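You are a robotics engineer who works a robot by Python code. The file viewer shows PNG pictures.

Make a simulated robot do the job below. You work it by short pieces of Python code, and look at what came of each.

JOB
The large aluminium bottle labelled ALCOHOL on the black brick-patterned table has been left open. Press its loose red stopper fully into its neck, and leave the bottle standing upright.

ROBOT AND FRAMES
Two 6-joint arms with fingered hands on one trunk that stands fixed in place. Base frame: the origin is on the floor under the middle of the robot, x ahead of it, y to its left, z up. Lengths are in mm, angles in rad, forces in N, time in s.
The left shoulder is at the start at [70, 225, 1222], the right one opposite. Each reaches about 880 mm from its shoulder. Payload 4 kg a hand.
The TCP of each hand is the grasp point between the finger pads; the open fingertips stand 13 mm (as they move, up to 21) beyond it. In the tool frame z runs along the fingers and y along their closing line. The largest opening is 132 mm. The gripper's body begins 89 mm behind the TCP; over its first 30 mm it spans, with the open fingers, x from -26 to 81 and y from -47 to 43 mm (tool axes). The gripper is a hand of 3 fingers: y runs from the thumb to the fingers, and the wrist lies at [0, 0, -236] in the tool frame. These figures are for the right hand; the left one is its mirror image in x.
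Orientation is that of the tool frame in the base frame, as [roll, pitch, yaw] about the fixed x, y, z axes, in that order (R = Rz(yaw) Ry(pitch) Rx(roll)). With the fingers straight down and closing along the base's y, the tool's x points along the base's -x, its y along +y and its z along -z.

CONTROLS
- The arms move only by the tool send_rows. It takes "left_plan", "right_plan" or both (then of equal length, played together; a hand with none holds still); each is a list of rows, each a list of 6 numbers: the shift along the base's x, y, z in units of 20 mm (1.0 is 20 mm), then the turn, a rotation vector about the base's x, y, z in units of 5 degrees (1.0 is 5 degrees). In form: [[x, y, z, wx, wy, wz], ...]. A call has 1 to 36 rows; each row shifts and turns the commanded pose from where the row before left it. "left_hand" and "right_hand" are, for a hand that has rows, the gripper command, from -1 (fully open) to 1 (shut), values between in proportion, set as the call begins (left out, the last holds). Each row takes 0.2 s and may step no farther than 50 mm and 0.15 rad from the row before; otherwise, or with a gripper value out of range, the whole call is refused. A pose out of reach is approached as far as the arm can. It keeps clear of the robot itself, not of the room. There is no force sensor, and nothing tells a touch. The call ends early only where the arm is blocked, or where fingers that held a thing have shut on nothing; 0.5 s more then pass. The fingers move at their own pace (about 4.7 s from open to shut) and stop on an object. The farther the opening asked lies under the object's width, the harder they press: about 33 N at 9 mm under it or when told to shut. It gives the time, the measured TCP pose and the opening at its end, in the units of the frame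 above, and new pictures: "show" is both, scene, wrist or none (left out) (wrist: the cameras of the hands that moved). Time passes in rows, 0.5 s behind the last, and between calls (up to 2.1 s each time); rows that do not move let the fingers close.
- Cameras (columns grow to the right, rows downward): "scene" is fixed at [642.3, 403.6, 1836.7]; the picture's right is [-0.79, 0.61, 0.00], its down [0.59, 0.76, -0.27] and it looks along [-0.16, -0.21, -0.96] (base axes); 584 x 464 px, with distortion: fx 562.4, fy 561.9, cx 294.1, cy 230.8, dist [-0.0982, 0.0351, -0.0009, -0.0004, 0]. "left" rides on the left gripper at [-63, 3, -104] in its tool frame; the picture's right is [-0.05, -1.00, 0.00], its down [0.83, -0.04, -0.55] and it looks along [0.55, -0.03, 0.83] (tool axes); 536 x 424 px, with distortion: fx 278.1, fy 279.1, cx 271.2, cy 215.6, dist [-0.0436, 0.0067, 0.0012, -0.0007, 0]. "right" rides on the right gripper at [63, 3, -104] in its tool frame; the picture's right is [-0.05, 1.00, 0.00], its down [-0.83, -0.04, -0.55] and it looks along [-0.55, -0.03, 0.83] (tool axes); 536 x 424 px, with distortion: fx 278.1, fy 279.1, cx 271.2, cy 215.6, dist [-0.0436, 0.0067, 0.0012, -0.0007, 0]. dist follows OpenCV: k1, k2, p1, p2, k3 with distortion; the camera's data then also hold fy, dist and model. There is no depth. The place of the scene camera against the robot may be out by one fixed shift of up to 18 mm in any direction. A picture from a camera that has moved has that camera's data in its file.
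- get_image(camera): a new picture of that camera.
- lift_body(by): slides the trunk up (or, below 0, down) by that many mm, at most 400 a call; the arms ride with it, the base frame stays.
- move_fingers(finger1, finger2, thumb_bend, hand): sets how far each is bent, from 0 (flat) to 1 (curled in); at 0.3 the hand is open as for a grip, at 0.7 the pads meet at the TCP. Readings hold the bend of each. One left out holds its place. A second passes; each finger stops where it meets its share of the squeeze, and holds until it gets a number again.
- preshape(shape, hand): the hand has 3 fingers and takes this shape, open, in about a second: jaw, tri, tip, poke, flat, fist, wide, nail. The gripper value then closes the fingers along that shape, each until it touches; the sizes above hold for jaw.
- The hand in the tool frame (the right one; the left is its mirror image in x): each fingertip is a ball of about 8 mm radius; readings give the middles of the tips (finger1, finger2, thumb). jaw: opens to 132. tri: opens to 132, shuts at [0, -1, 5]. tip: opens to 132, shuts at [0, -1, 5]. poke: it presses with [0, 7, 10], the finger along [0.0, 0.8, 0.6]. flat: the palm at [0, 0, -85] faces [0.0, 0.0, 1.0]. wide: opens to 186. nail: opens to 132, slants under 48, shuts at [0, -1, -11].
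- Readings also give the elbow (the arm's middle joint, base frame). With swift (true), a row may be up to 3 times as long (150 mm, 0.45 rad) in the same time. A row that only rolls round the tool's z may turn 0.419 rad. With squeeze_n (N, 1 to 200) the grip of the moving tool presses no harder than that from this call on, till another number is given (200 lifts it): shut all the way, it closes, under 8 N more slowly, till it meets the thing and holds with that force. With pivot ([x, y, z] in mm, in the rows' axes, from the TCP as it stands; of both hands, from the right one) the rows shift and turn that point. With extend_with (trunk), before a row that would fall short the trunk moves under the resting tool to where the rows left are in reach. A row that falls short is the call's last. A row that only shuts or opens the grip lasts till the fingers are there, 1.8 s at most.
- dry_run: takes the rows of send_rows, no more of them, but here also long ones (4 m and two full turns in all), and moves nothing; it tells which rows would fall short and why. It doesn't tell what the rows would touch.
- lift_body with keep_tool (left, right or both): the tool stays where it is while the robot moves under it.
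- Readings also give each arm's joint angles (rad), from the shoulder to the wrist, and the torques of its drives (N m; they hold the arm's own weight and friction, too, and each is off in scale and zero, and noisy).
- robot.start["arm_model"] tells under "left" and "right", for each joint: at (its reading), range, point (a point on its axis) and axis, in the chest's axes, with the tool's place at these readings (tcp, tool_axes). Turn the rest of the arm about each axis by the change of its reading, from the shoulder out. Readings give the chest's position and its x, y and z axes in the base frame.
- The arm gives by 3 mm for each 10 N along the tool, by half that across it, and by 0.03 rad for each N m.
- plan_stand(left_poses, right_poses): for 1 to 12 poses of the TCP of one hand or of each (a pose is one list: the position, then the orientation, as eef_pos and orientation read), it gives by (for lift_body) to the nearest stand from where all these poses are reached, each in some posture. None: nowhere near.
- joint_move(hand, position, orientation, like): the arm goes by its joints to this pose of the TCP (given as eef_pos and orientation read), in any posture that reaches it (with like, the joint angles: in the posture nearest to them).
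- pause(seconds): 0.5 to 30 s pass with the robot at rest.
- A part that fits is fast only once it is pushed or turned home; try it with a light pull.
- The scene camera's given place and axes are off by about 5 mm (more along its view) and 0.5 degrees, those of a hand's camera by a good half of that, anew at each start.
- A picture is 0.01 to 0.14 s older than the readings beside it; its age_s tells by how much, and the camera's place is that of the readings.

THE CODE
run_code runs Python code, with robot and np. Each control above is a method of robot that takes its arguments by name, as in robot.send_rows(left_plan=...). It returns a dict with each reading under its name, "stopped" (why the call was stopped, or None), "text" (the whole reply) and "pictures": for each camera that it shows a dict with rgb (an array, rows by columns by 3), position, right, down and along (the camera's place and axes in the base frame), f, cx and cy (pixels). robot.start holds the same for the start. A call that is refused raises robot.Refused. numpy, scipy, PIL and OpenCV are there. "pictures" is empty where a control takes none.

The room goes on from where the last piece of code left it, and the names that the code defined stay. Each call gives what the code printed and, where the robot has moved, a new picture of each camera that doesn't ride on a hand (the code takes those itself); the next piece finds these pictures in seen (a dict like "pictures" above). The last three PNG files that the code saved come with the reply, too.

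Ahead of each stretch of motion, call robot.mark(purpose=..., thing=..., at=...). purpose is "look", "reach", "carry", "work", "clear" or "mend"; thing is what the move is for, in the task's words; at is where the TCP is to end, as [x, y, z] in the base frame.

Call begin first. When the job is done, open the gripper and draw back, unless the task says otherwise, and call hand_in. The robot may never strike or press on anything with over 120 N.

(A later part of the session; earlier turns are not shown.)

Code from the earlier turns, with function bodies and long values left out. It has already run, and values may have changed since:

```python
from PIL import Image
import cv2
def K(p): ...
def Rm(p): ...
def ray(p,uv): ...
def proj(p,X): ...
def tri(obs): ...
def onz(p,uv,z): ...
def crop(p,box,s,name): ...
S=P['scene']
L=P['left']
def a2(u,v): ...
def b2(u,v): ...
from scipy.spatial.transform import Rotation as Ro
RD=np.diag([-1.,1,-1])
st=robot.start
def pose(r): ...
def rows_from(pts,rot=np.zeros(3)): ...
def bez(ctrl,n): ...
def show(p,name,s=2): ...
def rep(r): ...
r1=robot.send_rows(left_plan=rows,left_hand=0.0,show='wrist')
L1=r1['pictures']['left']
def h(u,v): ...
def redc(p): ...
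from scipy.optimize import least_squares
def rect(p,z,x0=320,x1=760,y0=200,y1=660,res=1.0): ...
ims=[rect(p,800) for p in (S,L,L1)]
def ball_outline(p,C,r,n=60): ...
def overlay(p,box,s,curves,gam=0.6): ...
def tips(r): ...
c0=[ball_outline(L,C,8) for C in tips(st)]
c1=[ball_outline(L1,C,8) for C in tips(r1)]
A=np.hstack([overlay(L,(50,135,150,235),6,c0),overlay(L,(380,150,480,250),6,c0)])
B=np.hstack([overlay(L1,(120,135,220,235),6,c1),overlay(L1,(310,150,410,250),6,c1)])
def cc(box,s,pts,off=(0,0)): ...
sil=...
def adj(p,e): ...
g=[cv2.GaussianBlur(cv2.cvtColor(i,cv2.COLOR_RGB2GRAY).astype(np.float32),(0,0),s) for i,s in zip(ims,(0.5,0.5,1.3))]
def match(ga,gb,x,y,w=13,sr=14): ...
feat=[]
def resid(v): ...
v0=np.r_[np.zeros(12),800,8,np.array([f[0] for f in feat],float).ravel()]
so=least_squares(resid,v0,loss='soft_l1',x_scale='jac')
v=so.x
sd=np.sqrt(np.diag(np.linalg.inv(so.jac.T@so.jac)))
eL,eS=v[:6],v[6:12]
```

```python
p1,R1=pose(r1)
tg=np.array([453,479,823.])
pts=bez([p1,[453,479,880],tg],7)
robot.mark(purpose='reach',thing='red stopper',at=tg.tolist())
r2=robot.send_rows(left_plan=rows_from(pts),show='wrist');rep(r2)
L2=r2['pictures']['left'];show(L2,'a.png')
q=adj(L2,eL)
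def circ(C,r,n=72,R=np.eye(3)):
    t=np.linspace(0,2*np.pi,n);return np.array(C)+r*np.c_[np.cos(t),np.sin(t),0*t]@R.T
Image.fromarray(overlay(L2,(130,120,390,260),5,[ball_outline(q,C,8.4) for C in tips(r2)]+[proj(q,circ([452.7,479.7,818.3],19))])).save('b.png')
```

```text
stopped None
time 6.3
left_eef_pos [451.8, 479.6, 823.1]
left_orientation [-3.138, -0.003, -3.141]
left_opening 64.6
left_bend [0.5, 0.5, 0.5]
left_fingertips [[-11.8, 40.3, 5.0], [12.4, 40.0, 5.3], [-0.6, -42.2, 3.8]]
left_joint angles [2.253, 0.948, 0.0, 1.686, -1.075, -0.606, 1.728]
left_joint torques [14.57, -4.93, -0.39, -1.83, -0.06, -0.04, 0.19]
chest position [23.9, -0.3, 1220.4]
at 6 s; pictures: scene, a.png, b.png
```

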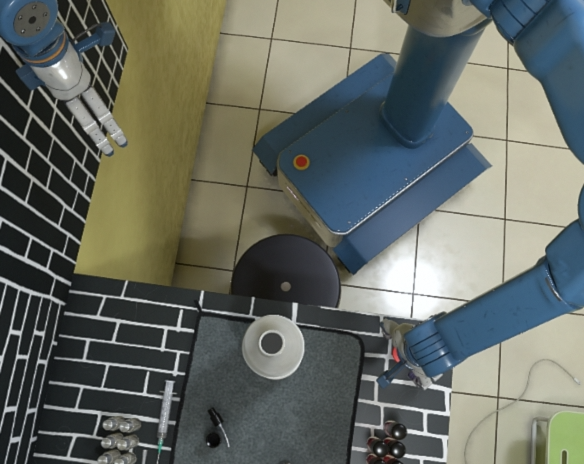

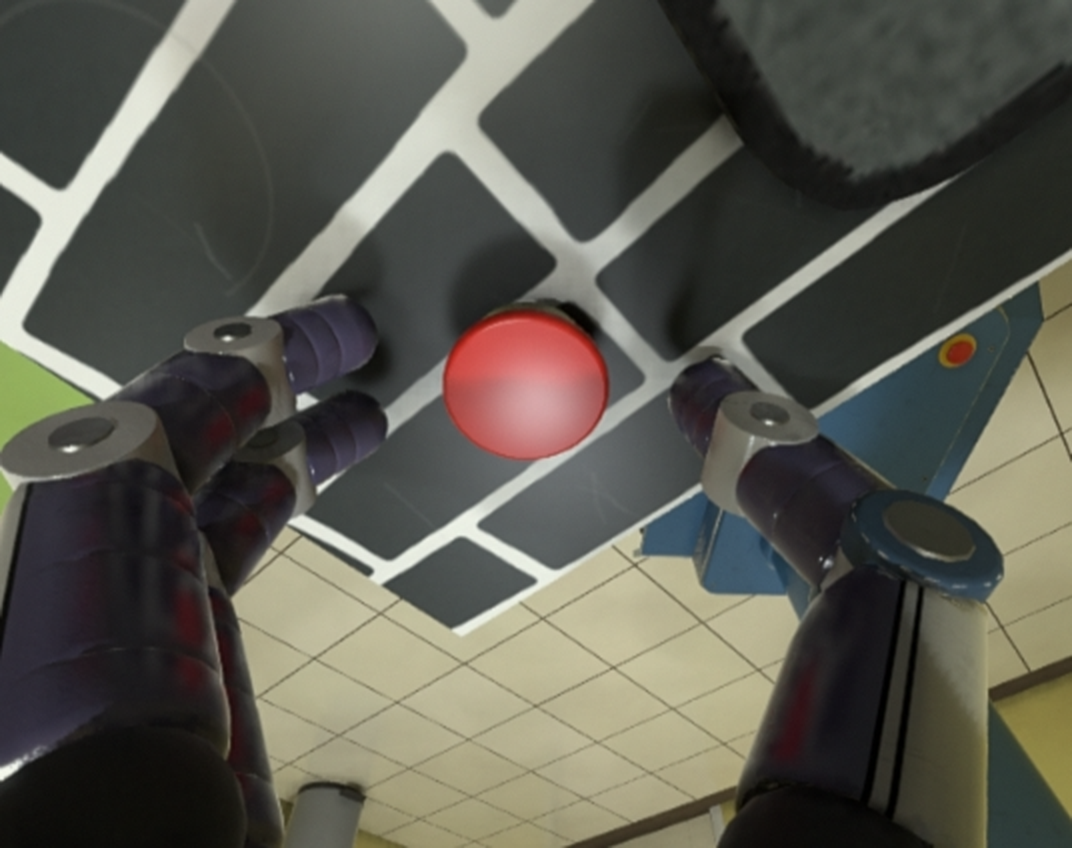

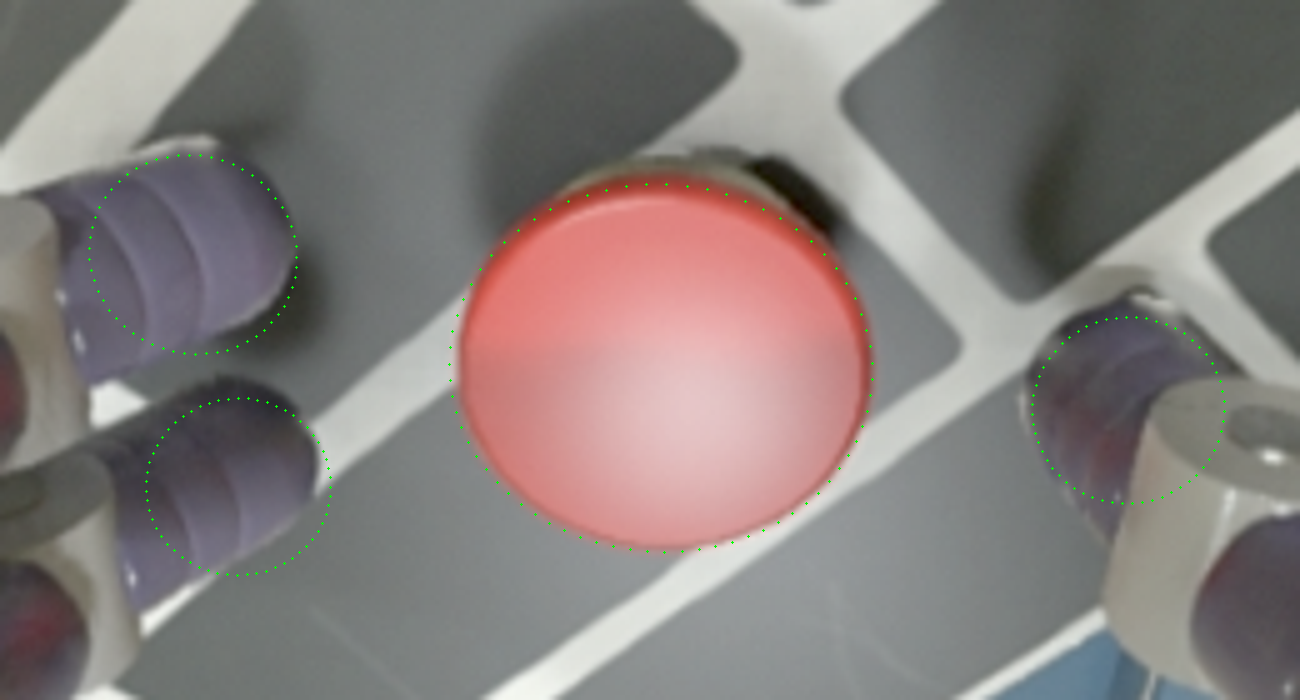

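```python
from scipy.ndimage import map_coordinates
def red_edge(p,c,r0,n=72):
    im=p['rgb'].astype(float);f=im[...,0]-0.5*(im[...,1]+im[...,2]);out=[]
    for t in np.linspace(0,2*np.pi,n,endpoint=False):
        rs=np.arange(0.5*r0,1.5*r0,0.1);x=c[0]+rs*np.cos(t);y=c[1]+rs*np.sin(t)
        pr=map_coordinates(f,[y,x],order=3);k=np.where(pr>22)[0]
        if not len(k): continue
        k=k[0]+np.argmax(pr[k[0]:]<22);lo=max(0,k-25);gr=np.gradient(pr);j=lo+np.argmin(gr[lo:k+10]);out.append((x[j],y[j]))
    return np.array(out)
E=[(adj(L,eL),red_edge(L,(123,127.8),12)),(adj(L1,eL),red_edge(L1,(254.4,131.1),25)),(adj(L2,eL),red_edge(L2,(263,192),40))]
def hull_res(p,pts3,E):
    hh=cv2.convexHull(proj(p,pts3).astype(np.float32));H=proj(p,pts3)[cv2.convexHull(proj(p,pts3).astype(np.float32),returnPoints=False)[:,0]]
    d=np.roll(H,-1,0)-H;n=np.c_[d[:,1],-d[:,0]];n/=np.linalg.norm(n,axis=1)[:,None]
    if ((H.mean(0)-H)*n).sum(1).mean()>0:n=-n
    return ((E[:,None,:]-H[None])*n[None]).sum(2).max(1)
def f(v):
    p3=np.r_[circ(v[:3],v[3]),circ(v[:3]-[0,0,v[4]],v[3])]
    return np.concatenate([hull_res(p,p3,e) for p,e in E])
s=least_squares(f,[452.7,479.7,820,19,3],loss='soft_l1',f_scale=0.5);print(s.x.round(2),np.sqrt(np.mean(s.fun**2)))
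for a,b in [((468,471),(462,635)),((472,378),(467,528)),((592,265),(657,375)),((540,190),(578,258)),((470,107),(458,125)),((632,243),(732,330))]:
    print(tri([(adj(L1,eL),h(*a)),(adj(L2,eL),h(*b))]))
print(tips(r2))
crop(L2,(210,135,320,245),9,'a.png')
```

```text
[452.15 479.66 816.16  18.89  -1.48] 0.5450344337310512
(array([335.37075626, 500.65533638, 798.47822724]), [np.float64(0.1663296268961222), np.float64(0.16632962689593062)])
(array([392.08097263, 496.84039587, 799.76417932]), [np.float64(0.325824039338883), np.float64(0.3258240393387203)])
(array([448.01494731, 445.58745036, 798.99029222]), [np.float64(0.291841898732727), np.float64(0.2918418987328203)])
(array([475.5930753 , 468.36291131, 793.10783703]), [np.float64(0.5705829942368139), np.float64(0.5705829942369147)])
(array([502.86271461, 496.66480905, 786.86620525]), [np.float64(0.22015307737045733), np.float64(0.22015307737055395)])
(array([458.78760546, 428.67110782, 796.38490762]), [np.float64(2.062518417743972), np.float64(2.0625184177440605)])
[[463.56063746 519.88875375 817.91987184]
 [439.36003229 519.57333526 817.69355281]
 [452.41407003 437.3869768  819.4498506 ]]
at 6 s; pictures: a.png
```

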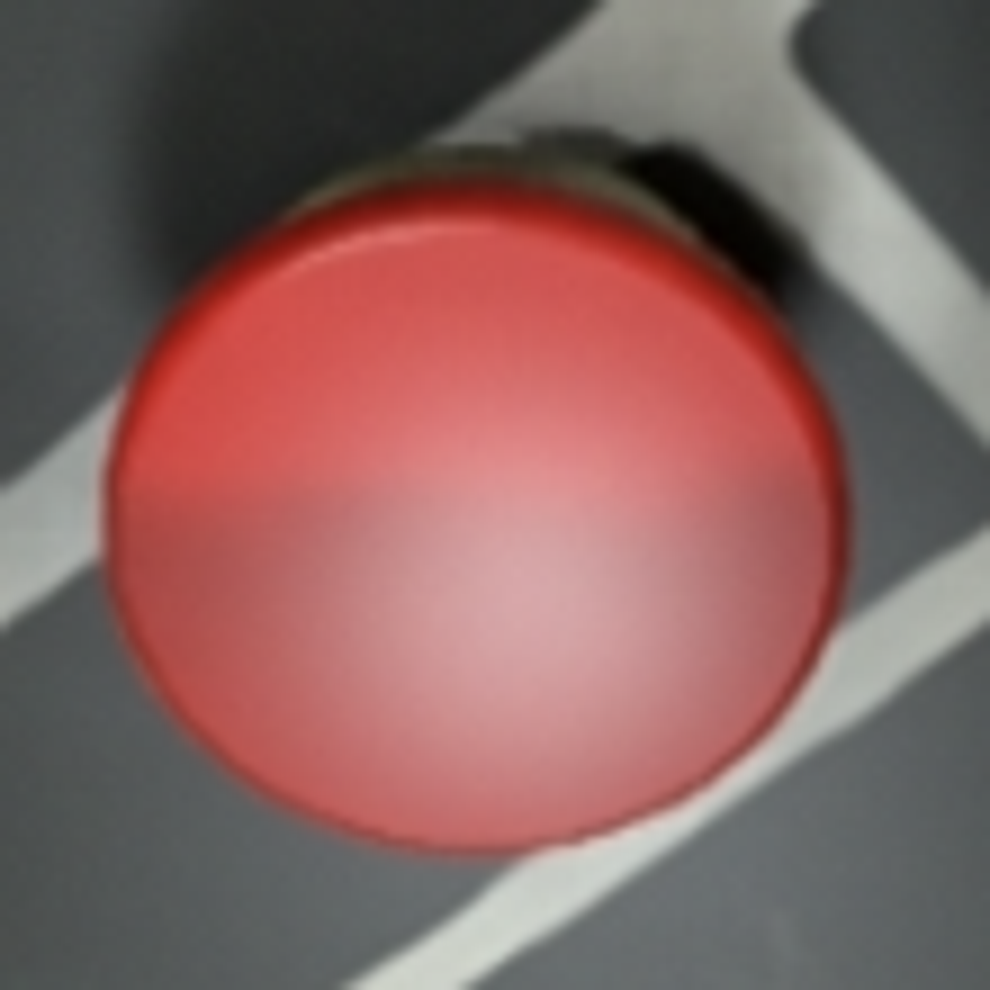

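```python
robot.mark(purpose='reach',thing='red stopper',at=[452,479.4,821])
rows=[[0.3/20,-0.3/20,-2/20,0,0,0]]+[[0]*6]*5
r3=robot.send_rows(left_plan=rows,left_hand=1.0,squeeze_n=14,show='wrist');rep(r3)
L3=r3['pictures']['left'];show(L3,'a.png');crop(L3,(170,125,360,255),6,'b.png')
```

```text
stopped None
time 8.1
left_eef_pos [451.6, 479.0, 820.1]
left_orientation [-3.138, -0.003, -3.141]
left_opening 30.9
left_bend [0.6, 0.61, 0.61]
left_fingertips [[-12.3, 24.0, 5.0], [11.8, 24.0, 5.1], [0.5, -23.7, 4.1]]
left_joint angles [2.246, 0.944, 0.0, 1.686, -1.072, -0.599, 1.73]
left_joint torques [13.42, -5.13, -0.34, -2.11, 0.12, 0.03, 0.13]
chest position [23.8, -0.4, 1220.4]
at 8 s; pictures: scene, a.png, b.png
```

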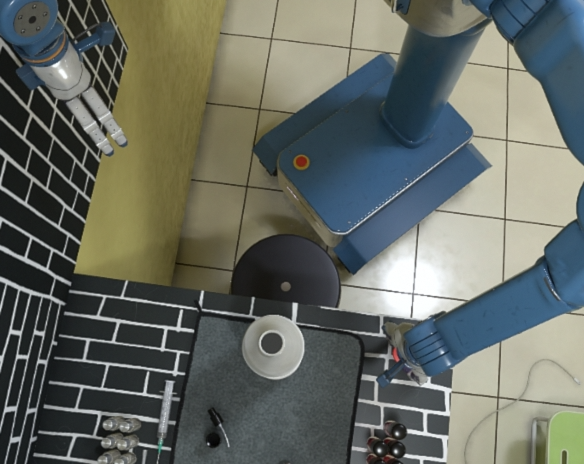

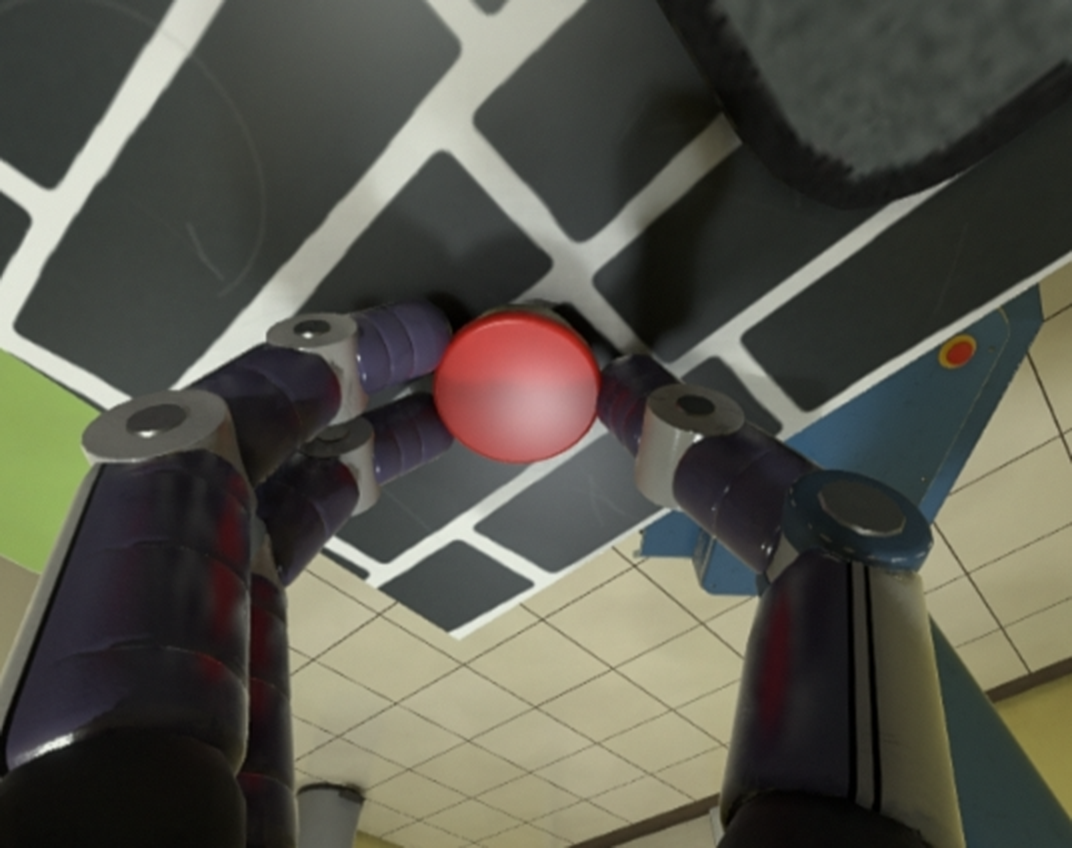

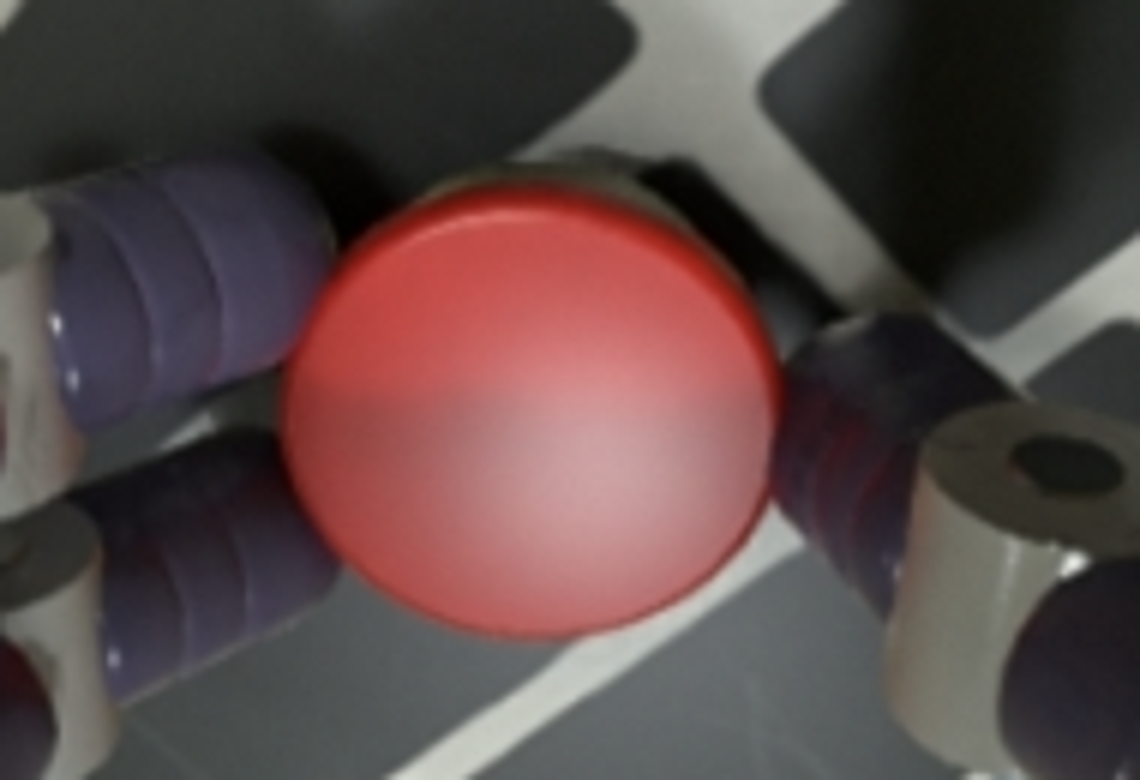

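```python
rr=robot.get_image(camera='left');L3b=rr['pictures']['left'];print(rr['text'][:900])
def inhand(p,r,c=(259,193),r0=41):
    q=adj(p,eL);e=red_edge(p,c,r0);pp,R=pose(r)
    def f(v):
        Rr=Ro.from_rotvec([v[3],v[4],0]).as_matrix()
        return hull_res(q,np.r_[circ(v[:3]+.75*Rr[:,2],18.89,R=Rr),circ(v[:3]-.75*Rr[:,2],18.89,R=Rr)],e)
    s=least_squares(f,np.r_[pp-[0,0,3],0,0],loss='soft_l1',f_scale=0.5,x_scale=[1,1,1,.05,.05])
    print('stopper',s.x[:3].round(1),'rel',(s.x[:3]-pp).round(1),'tilt deg',np.degrees(s.x[3:]).round(1),'rms',np.sqrt(np.mean(s.fun**2)).round(2));return s.x
inhand(L2,r2,(263,192));inhand(L3,r3);inhand(L3b,r3)
def ring_edge(p,c,ra,rb,angs,sign=1):
    g=cv2.cvtColor(p['rgb'],cv2.COLOR_RGB2GRAY).astype(float);out=[]
    for t in angs:
        rs=np.arange(ra,rb,0.1);x=c[0]+rs*np.cos(t);y=c[1]+rs*np.sin(t)
        gr=sign*np.gradient(map_coordinates(g,[y,x],order=3,mode='nearest'));j=gr.argmax();out.append((x[j],y[j]))
    return np.array(out)
eS_in=ring_edge(S,a2(208,215),8,12.5,np.linspace(0,6.28,36))
eL_in=np.array([b2(*x) for x in [(163,5),(180,32),(205,57),(235,73),(268,80),(300,73),(325,55),(342,28),(347,5)]])
def f(v): return np.r_[hull_res(adj(S,eS),circ(v[:3],v[3]),eS_in),hull_res(adj(L,eL),circ(v[:3],v[3]),eL_in)]
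s=least_squares(f,[628,338,1050,15]);print(s.x.round(1),np.sqrt(np.mean(s.fun**2)))
crop(L3b,(170,125,360,255),6,'b.png')
```

```text
taken
stopper [452.  479.5 816.2] rel [ 0.2 -0.1 -6.9] tilt deg [-0.8  0.9] rms 0.2
stopper [451.2 479.9 815.8] rel [-0.4  0.9 -4.3] tilt deg [-1.1  1.3] rms 0.36
stopper [451.2 479.9 815.7] rel [-0.4  0.9 -4.4] tilt deg [-1.3  1.5] rms 0.35
[ 629.1  340.7 1043.7   14.6] 0.5805075779392578
at 8 s; pictures: b.png
```

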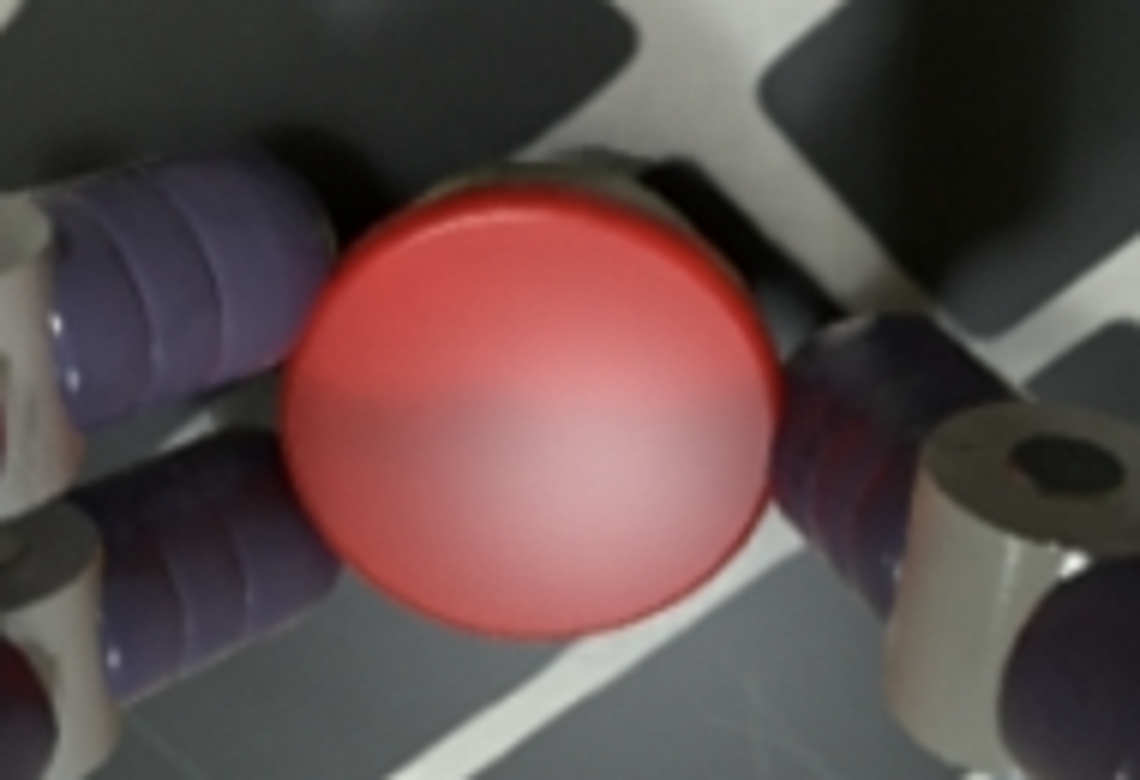

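```python
p3,R3=pose(r3)
tg=np.array([629,340,1135.])
pts=bez([p3,p3+[0,0,180],p3+[0,0,345],tg],20)
rows=rows_from(pts);print(robot.dry_run(left_plan=rows)['text'])
robot.mark(purpose='carry',thing='red stopper',at=tg.tolist())
r4=robot.send_rows(left_plan=rows,show='wrist');rep(r4)
L4=r4['pictures']['left'];show(L4,'a.png');crop(L4,(180,70,340,250),6,'b.png')
inhand(L4,r4)
```

```text
every row is in reach
left fingertips at the last pose, as now bent (base frame): [[641.0, 365.0, 1130.0], [617.0, 365.0, 1130.0], [629.0, 317.0, 1131.0]]
stopped stopped in row 10 (left hand): the held thing left the tool; the commanded pose is now the measured one
time 10.4
left_eef_pos [466.4, 465.8, 1037.8]
left_orientation [3.137, -0.002, 3.138]
left_opening 10.4
left_bend [0.67, 0.67, 0.68]
left_fingertips [[-11.8, 13.0, 4.6], [11.3, 13.6, 4.6], [0.1, -11.8, 2.9]]
left_joint angles [2.894, 1.011, 0.0, 1.785, -1.073, -1.199, 1.763]
left_joint torques [10.39, -9.13, -0.38, -2.81, 0.11, 0.02, 0.12]
chest position [22.9, -1.6, 1220.8]
stopper [ 482.   465.3 1061.9] rel [15.6 -0.5 24.1] tilt deg [0.1 8.5] rms 2.89
at 10 s; pictures: scene, a.png, b.png
```

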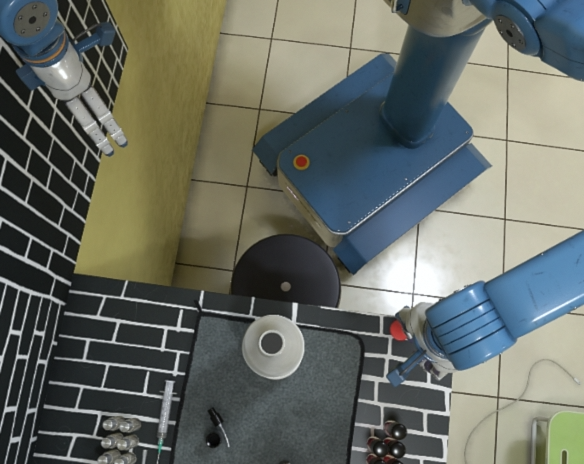

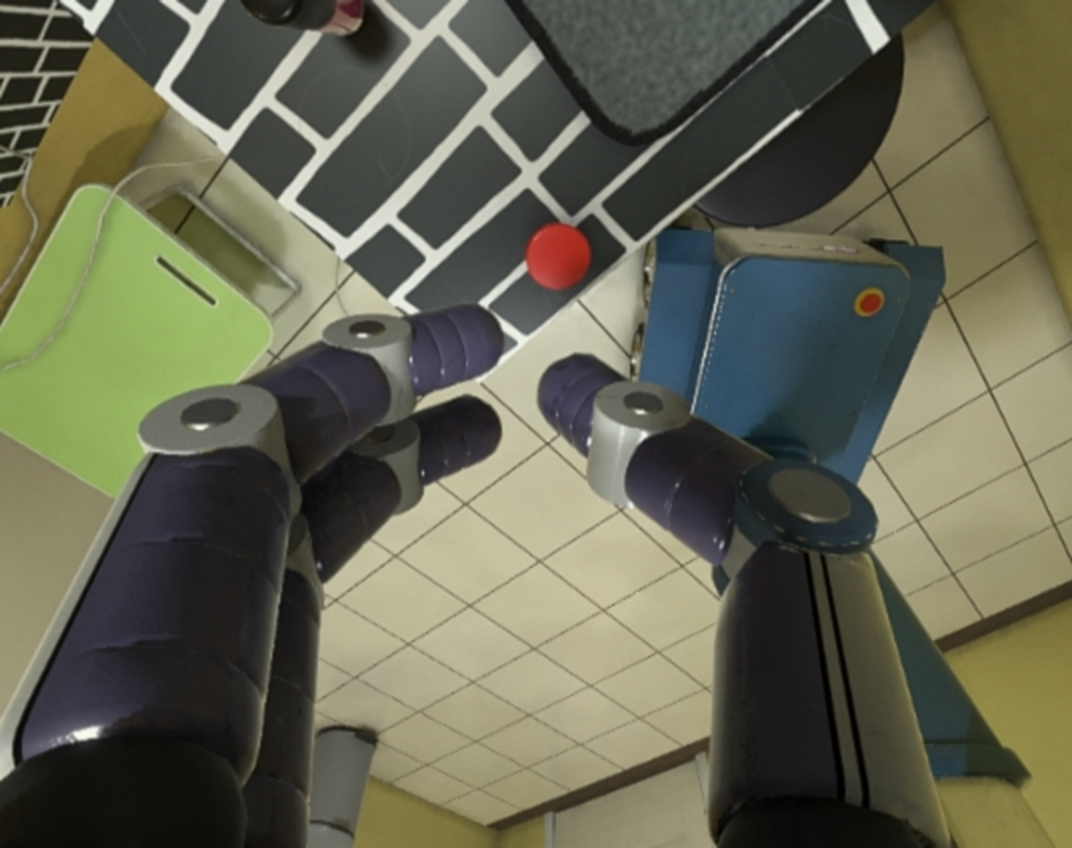

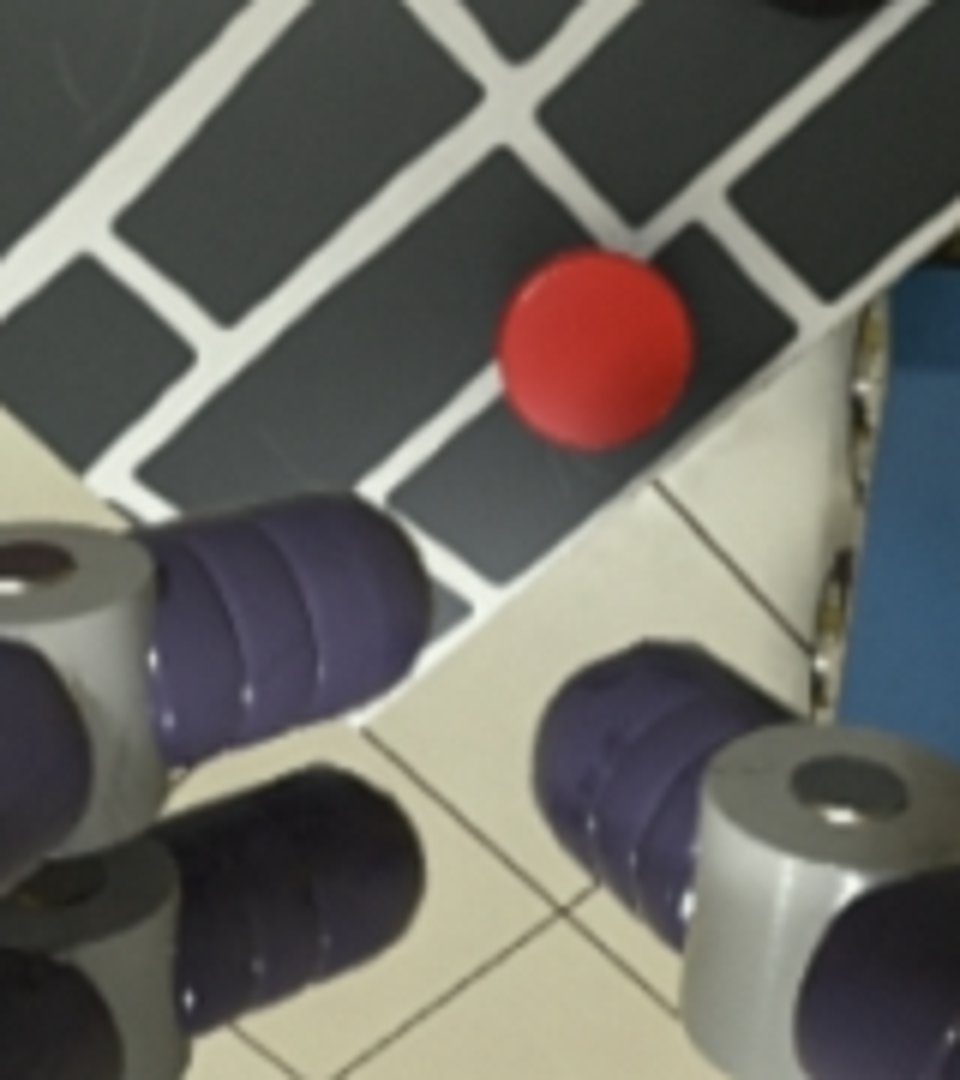

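```python
print(r4['text'])
L5=robot.get_image(camera='left')['pictures']['left'];S5=robot.get_image(camera='scene')['pictures']['scene']
for p in (L4,L5,S5): print(p['position'],[np.round(np.r_[e[0],e[1],e[2]],1) for c,e in redc(p)])
q=adj(L4,eL)
Image.fromarray(overlay(L4,(170,135,350,265),7,[ball_outline(q,C,8) for C in tips(r4)],0.5)).save('a.png')
Image.fromarray(overlay(L5,(170,95,350,265),6,[],0.5)).save('b.png')
q=adj(L3,eL)
Image.fromarray(overlay(L3,(170,135,350,265),7,[ball_outline(q,C,8) for C in tips(r3)],0.45)).save('c.png')
```

```text
time: 10.4
left_eef_pos: [466.4, 465.8, 1037.8]
left_orientation: [3.137, -0.002, 3.138]
left_opening: 10.4
left_shape: jaw
left_bend: [0.67, 0.67, 0.68]
left_fingertips: [[-11.8, 13.0, 4.6], [11.3, 13.6, 4.6], [0.1, -11.8, 2.9]]
left_joint angles: [2.894, 1.011, 0.0, 1.785, -1.073, -1.199, 1.763]
left_joint torques: [10.39, -9.13, -0.38, -2.81, 0.11, 0.02, 0.12]
left_elbow: [138.0, 497.2, 1381.7]
right_eef_pos: [643.0, -83.3, 1111.5]
right_orientation: [-3.137, -0.001, 3.128]
right_opening: 131.8
right_shape: jaw
right_bend: [0.3, 0.3, 0.3]
right_fingertips: [[11.7, 74.4, 5.3], [-12.5, 73.5, 5.0], [-0.2, -75.3, 4.2]]
right_joint angles: [2.367, -0.29, 0.0, 1.065, 0.206, -1.267, -1.41]
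right_joint torques: [15.89, 3.71, -0.5, -5.05, 0.52, 0.07, -0.05]
right_elbow: [307.4, -132.9, 1422.2]
left joints allow a turn about the tool's z of: [4.712, -1.222]
trunk travel left (down, up): [-755.0, 85.0]
chest position: [22.9, -1.6, 1220.8]
chest axes: [[0.9998, 0.0, -0.0193], [0.0, 1.0, 0.0008], [0.0193, -0.0008, 0.9998]]
stopped in row 10 (left hand): the held thing left the tool; the commanded pose is now the measured one
[ 529.6  470.6 1141.9] [array([278.6, 127.4,  32.5,  32.7,  32.7])]
[ 530.   469.8 1141.9] [array([283.9, 130.8,  30.2,  32.5,  69.9])]
[ 642.3  403.6 1836.7] [array([396.9, 331.1,  12.7,  21.3, 151.4])]
at 11 s; pictures: a.png, b.png, c.png
```

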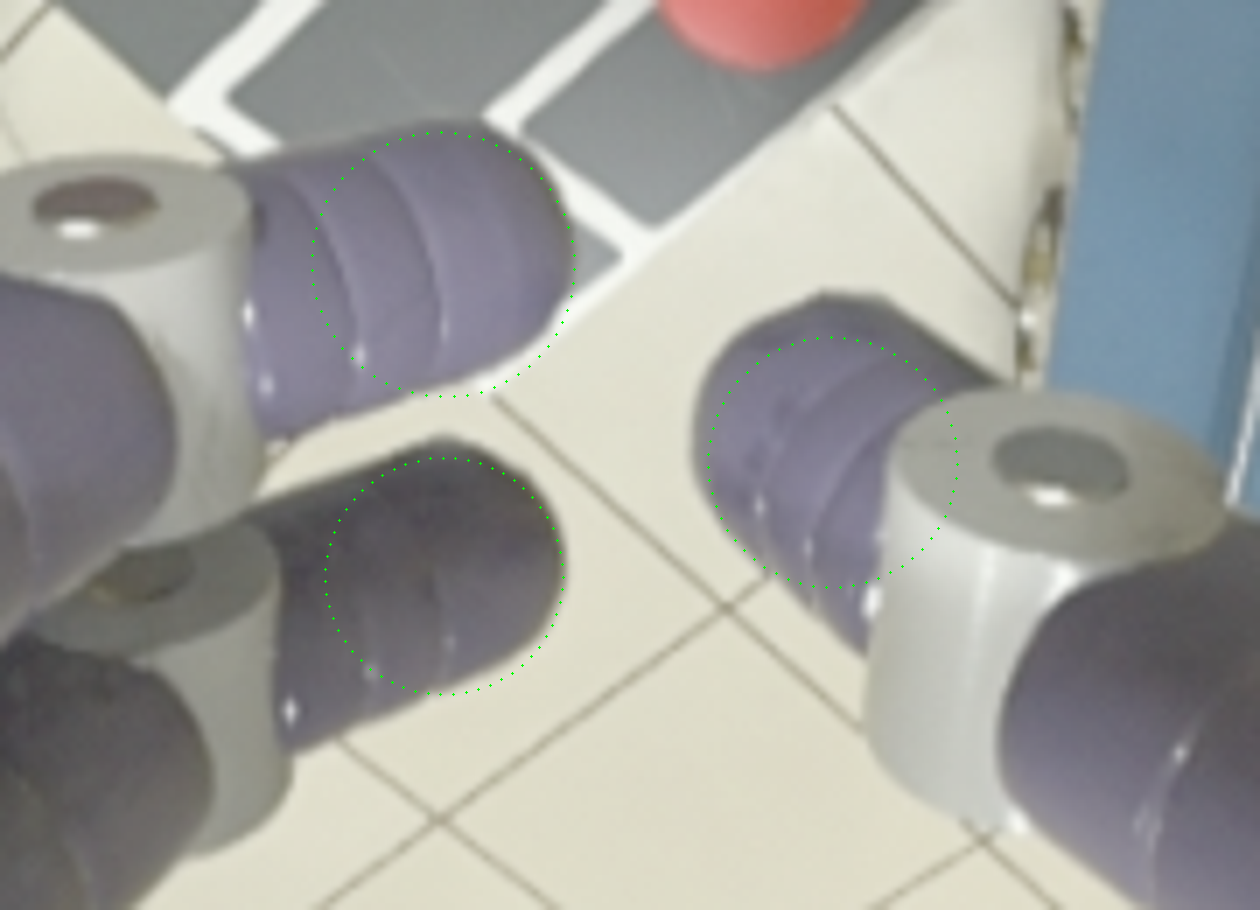

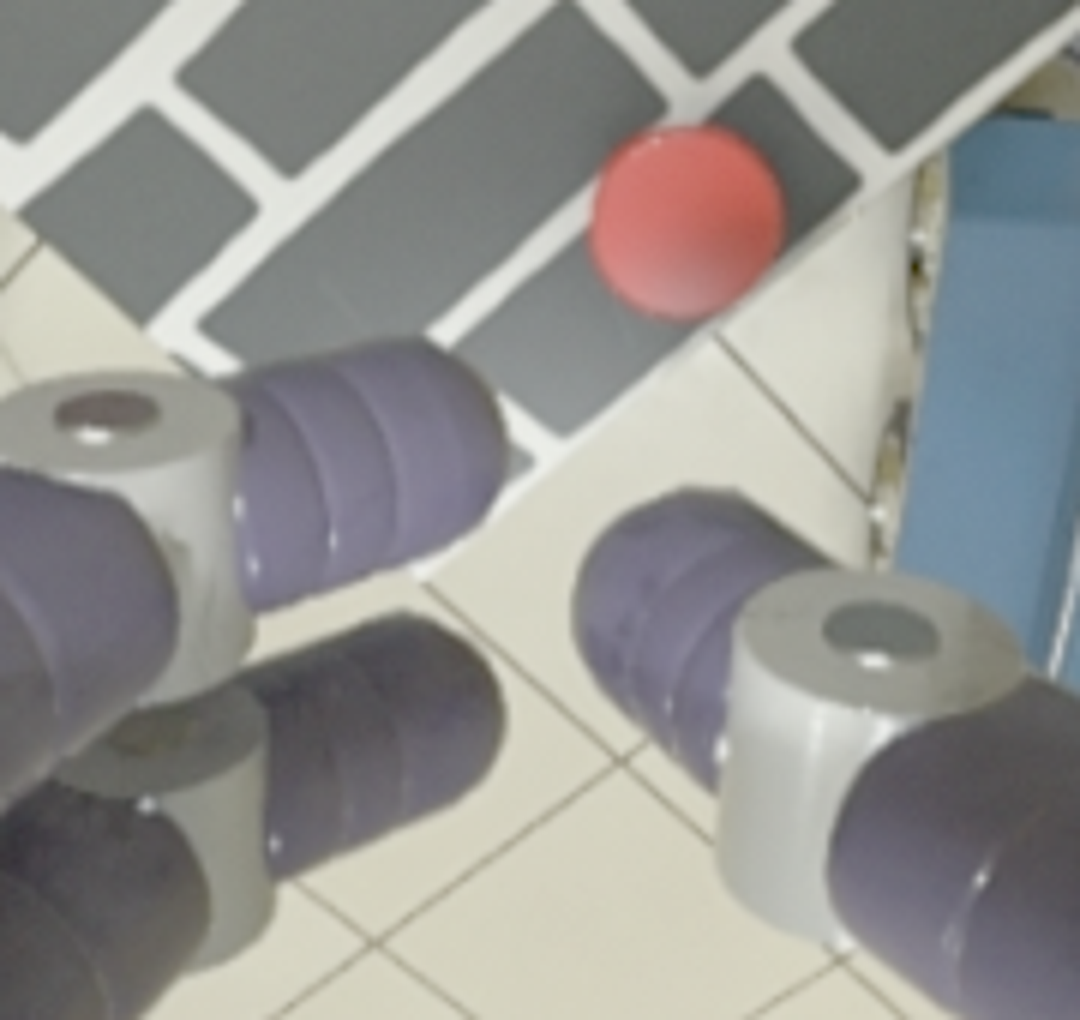

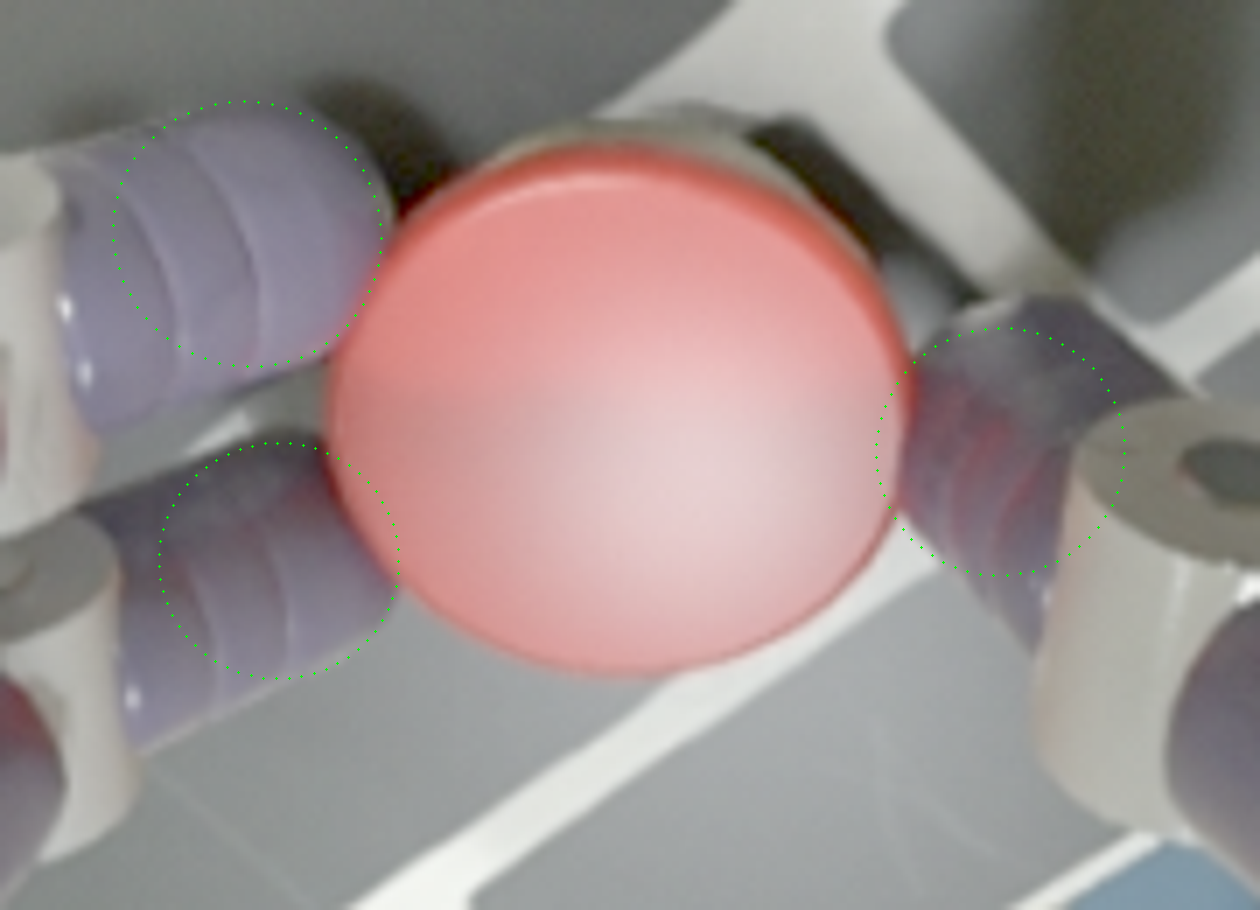

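```python
r6=robot.pause(seconds=0.5);rep(r6)
L6=robot.get_image(camera='left')['pictures']['left'];S6=robot.get_image(camera='scene')['pictures']['scene']
for p in (L5,L6,S6): print(p['position'],[np.round(np.r_[e[0],e[1],e[2]],1) for c,e in redc(p)])
c=redc(L6)[0][1][0]
print(onz(adj(L6,eL),c,817))
crop(L6,(220,70,350,190),8,'a.png');crop(S6,(360,295,440,375),10,'b.png')
```

```text
stopped None
time 11.1
left_eef_pos [466.9, 466.4, 1037.7]
left_orientation [3.139, -0.002, 3.138]
left_opening 0.0
left_bend [0.71, 0.71, 0.7]
left_fingertips [[-12.0, 5.1, 4.0], [11.6, 5.3, 3.6], [-0.3, -4.6, 2.3]]
left_joint angles [2.892, 1.009, 0.0, 1.782, -1.07, -1.197, 1.761]
left_joint torques [11.59, -8.83, -0.35, -2.43, -0.03, -0.09, 0.21]
chest position [22.8, -0.1, 1221.6]
[ 530.   469.8 1141.9] [array([283.9, 130.8,  30.2,  32.5,  69.9])]
[ 530.   469.5 1142.1] [array([283.5, 131.1,  30.4,  32.3,  62.3])]
[ 642.3  403.6 1836.7] [array([397.1, 331. ,  13.1,  21.2, 150.3])]
[429.55813896 444.48217478 817.        ]
at 11 s; pictures: scene, a.png, b.png
```

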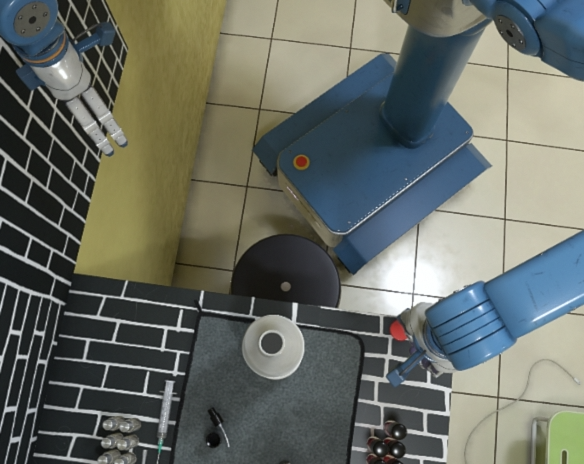

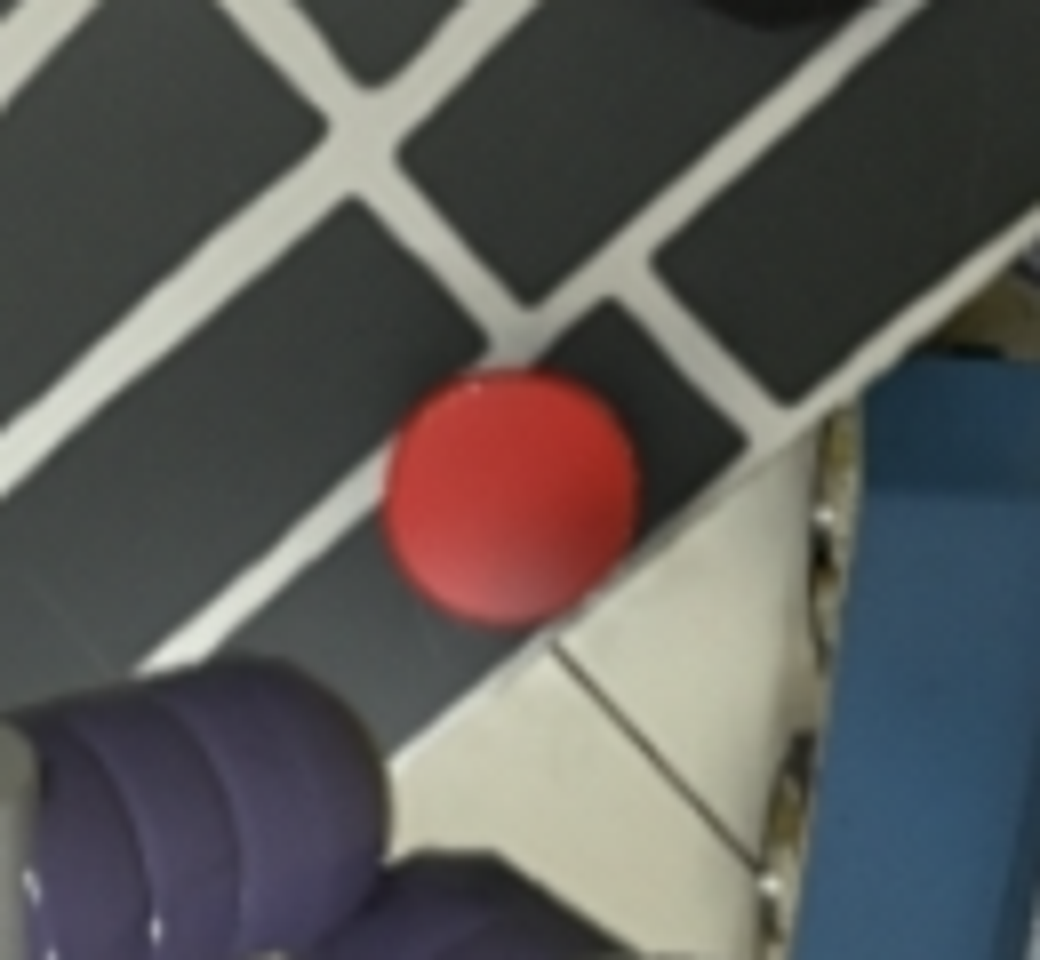

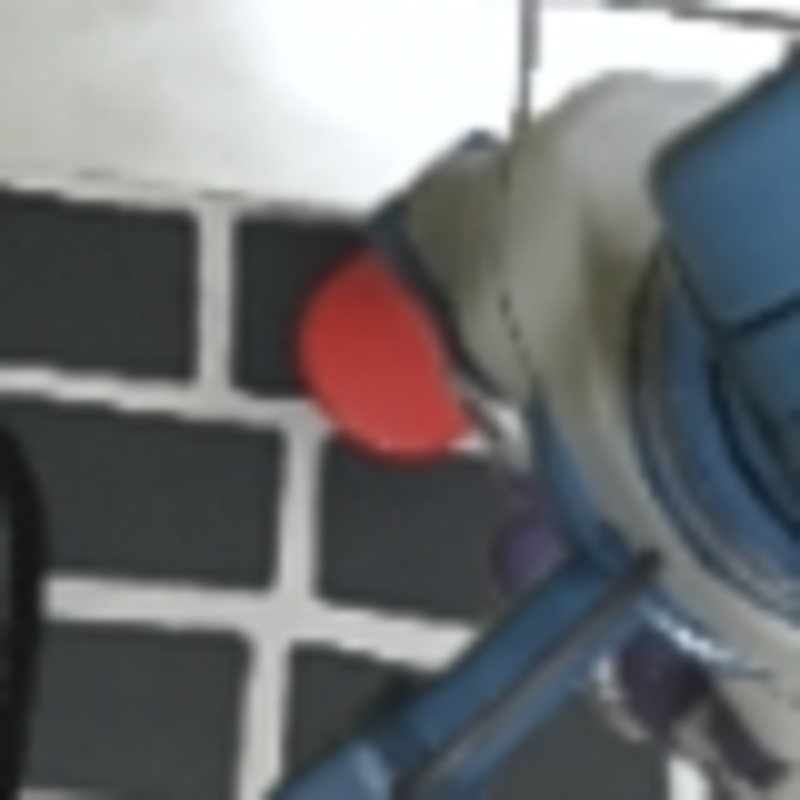

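```python
p6,R6=pose(r6)
RG=Ro.from_rotvec([np.radians(0.9),0,0]).as_matrix()@RD
tg=np.array([429.8,443.5,823.5])
pts=bez([p6,[435,447,980],[429.8,443.5,900],tg],14)
robot.mark(purpose='mend',thing='red stopper',at=tg.tolist())
r7=robot.send_rows(left_plan=rows_from(pts,Ro.from_matrix(RG@R6.T).as_rotvec()),left_hand=0.2,show='wrist');rep(r7)
L7=r7['pictures']['left'];q=adj(L7,eL)
Image.fromarray(overlay(L7,(160,135,360,265),6,[ball_outline(q,C,rb) for C,rb in zip(tips(r7),(8,8,9))],0.6)).save('a.png')
inhand(L7,r7);print(tips(r7))
```

```text
stopped None
time 14.3
left_eef_pos [430.5, 443.2, 823.3]
left_orientation [3.124, -0.006, -3.141]
left_opening 52.4
left_bend [0.54, 0.54, 0.54]
left_fingertips [[-11.7, 34.5, 5.8], [11.8, 33.9, 6.8], [-0.6, -35.5, 4.7]]
left_joint angles [2.307, 0.962, 0.0, 1.855, -1.319, -0.604, 2.011]
left_joint torques [13.85, -4.84, -0.33, -1.51, -0.11, -0.02, 0.21]
chest position [23.0, -0.4, 1221.6]
stopper [428.7 444.3 816.2] rel [-1.8  1.1 -7.1] tilt deg [-0.8  0.9] rms 0.22
[[442.14813056 477.80360275 818.03770665]
 [418.64284043 477.20735674 817.16832369]
 [431.08903356 407.78851759 817.97271617]]
at 14 s; pictures: scene, a.png
```

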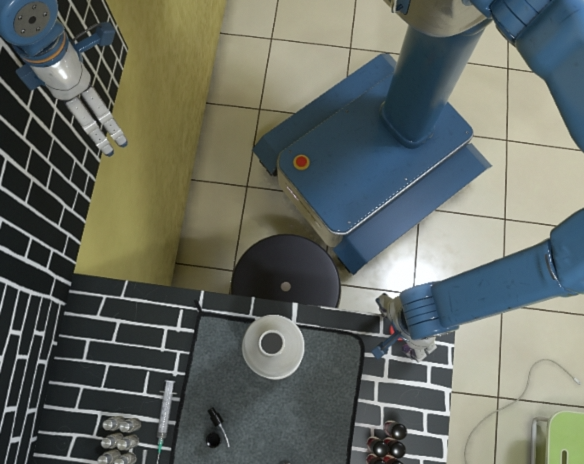

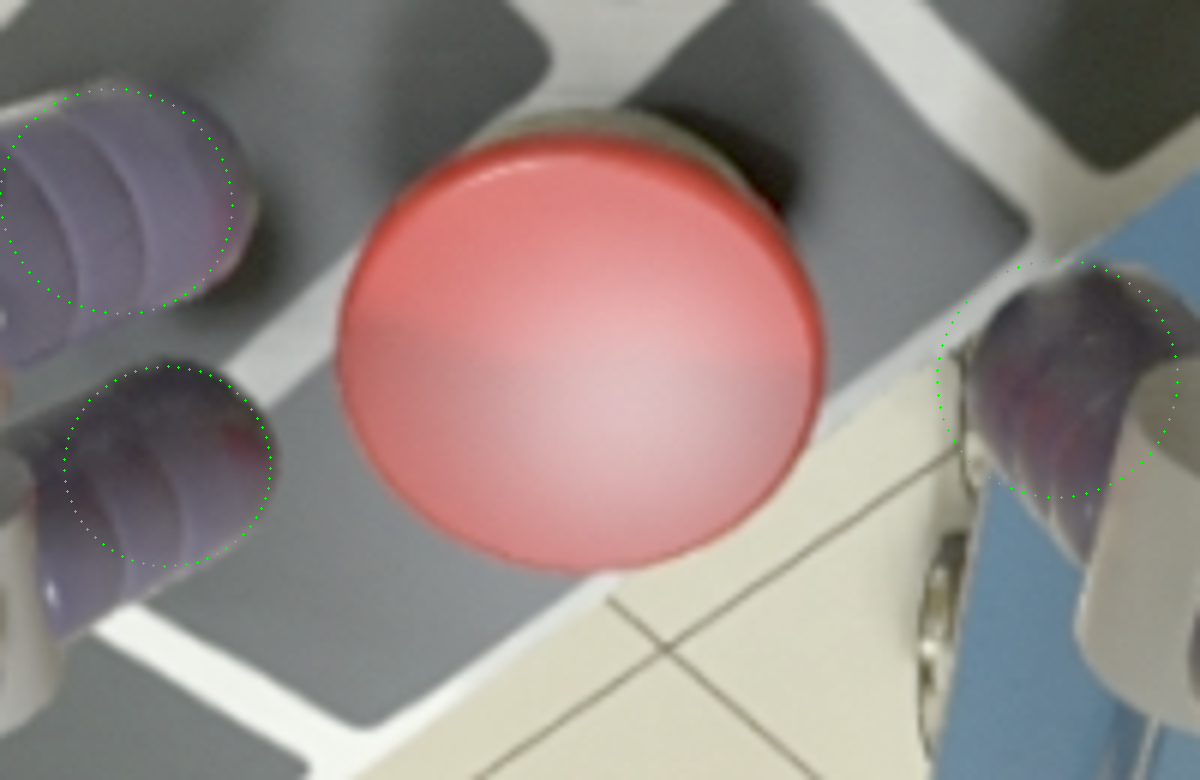

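```python
robot.mark(purpose='mend',thing='red stopper',at=[429,443.2,822.2])
rows=[[-1.5/20,0,-1.1/20,0,0,0]]+[[0]*6]*6
r8=robot.send_rows(left_plan=rows,left_hand=0.58,squeeze_n=5,show='wrist');rep(r8)
def chk(r,name='a.png',box=(160,125,360,255)):
    p=r['pictures']['left'];q=adj(p,eL)
    Image.fromarray(overlay(p,box,6,[ball_outline(q,C,rb) for C,rb in zip(tips(r),(8,8,9))],0.6)).save(name)
    return inhand(p,r)
chk(r8);print(tips(r8))
```

```text
stopped None
time 15.8
left_eef_pos [430.3, 443.7, 823.1]
left_orientation [3.126, -0.004, -3.141]
left_opening 33.0
left_bend [0.61, 0.61, 0.6]
left_fingertips [[-12.5, 25.2, 4.7], [12.7, 23.4, 4.2], [-0.6, -25.0, 4.7]]
left_joint angles [2.309, 0.97, 0.0, 1.861, -1.335, -0.606, 2.019]
left_joint torques [13.04, -5.8, -0.48, -1.49, 0.02, -0.05, 0.17]
chest position [22.8, -0.3, 1221.6]
stopper [428.3 443.1 815.8] rel [-2.  -0.6 -7.3] tilt deg [-0.2  2.2] rms 0.94
[[442.76769533 468.97761258 818.74352488]
 [417.57086011 467.15510207 819.31619442]
 [430.89440934 418.77666948 818.00841152]]
at 16 s; pictures: scene, a.png
```

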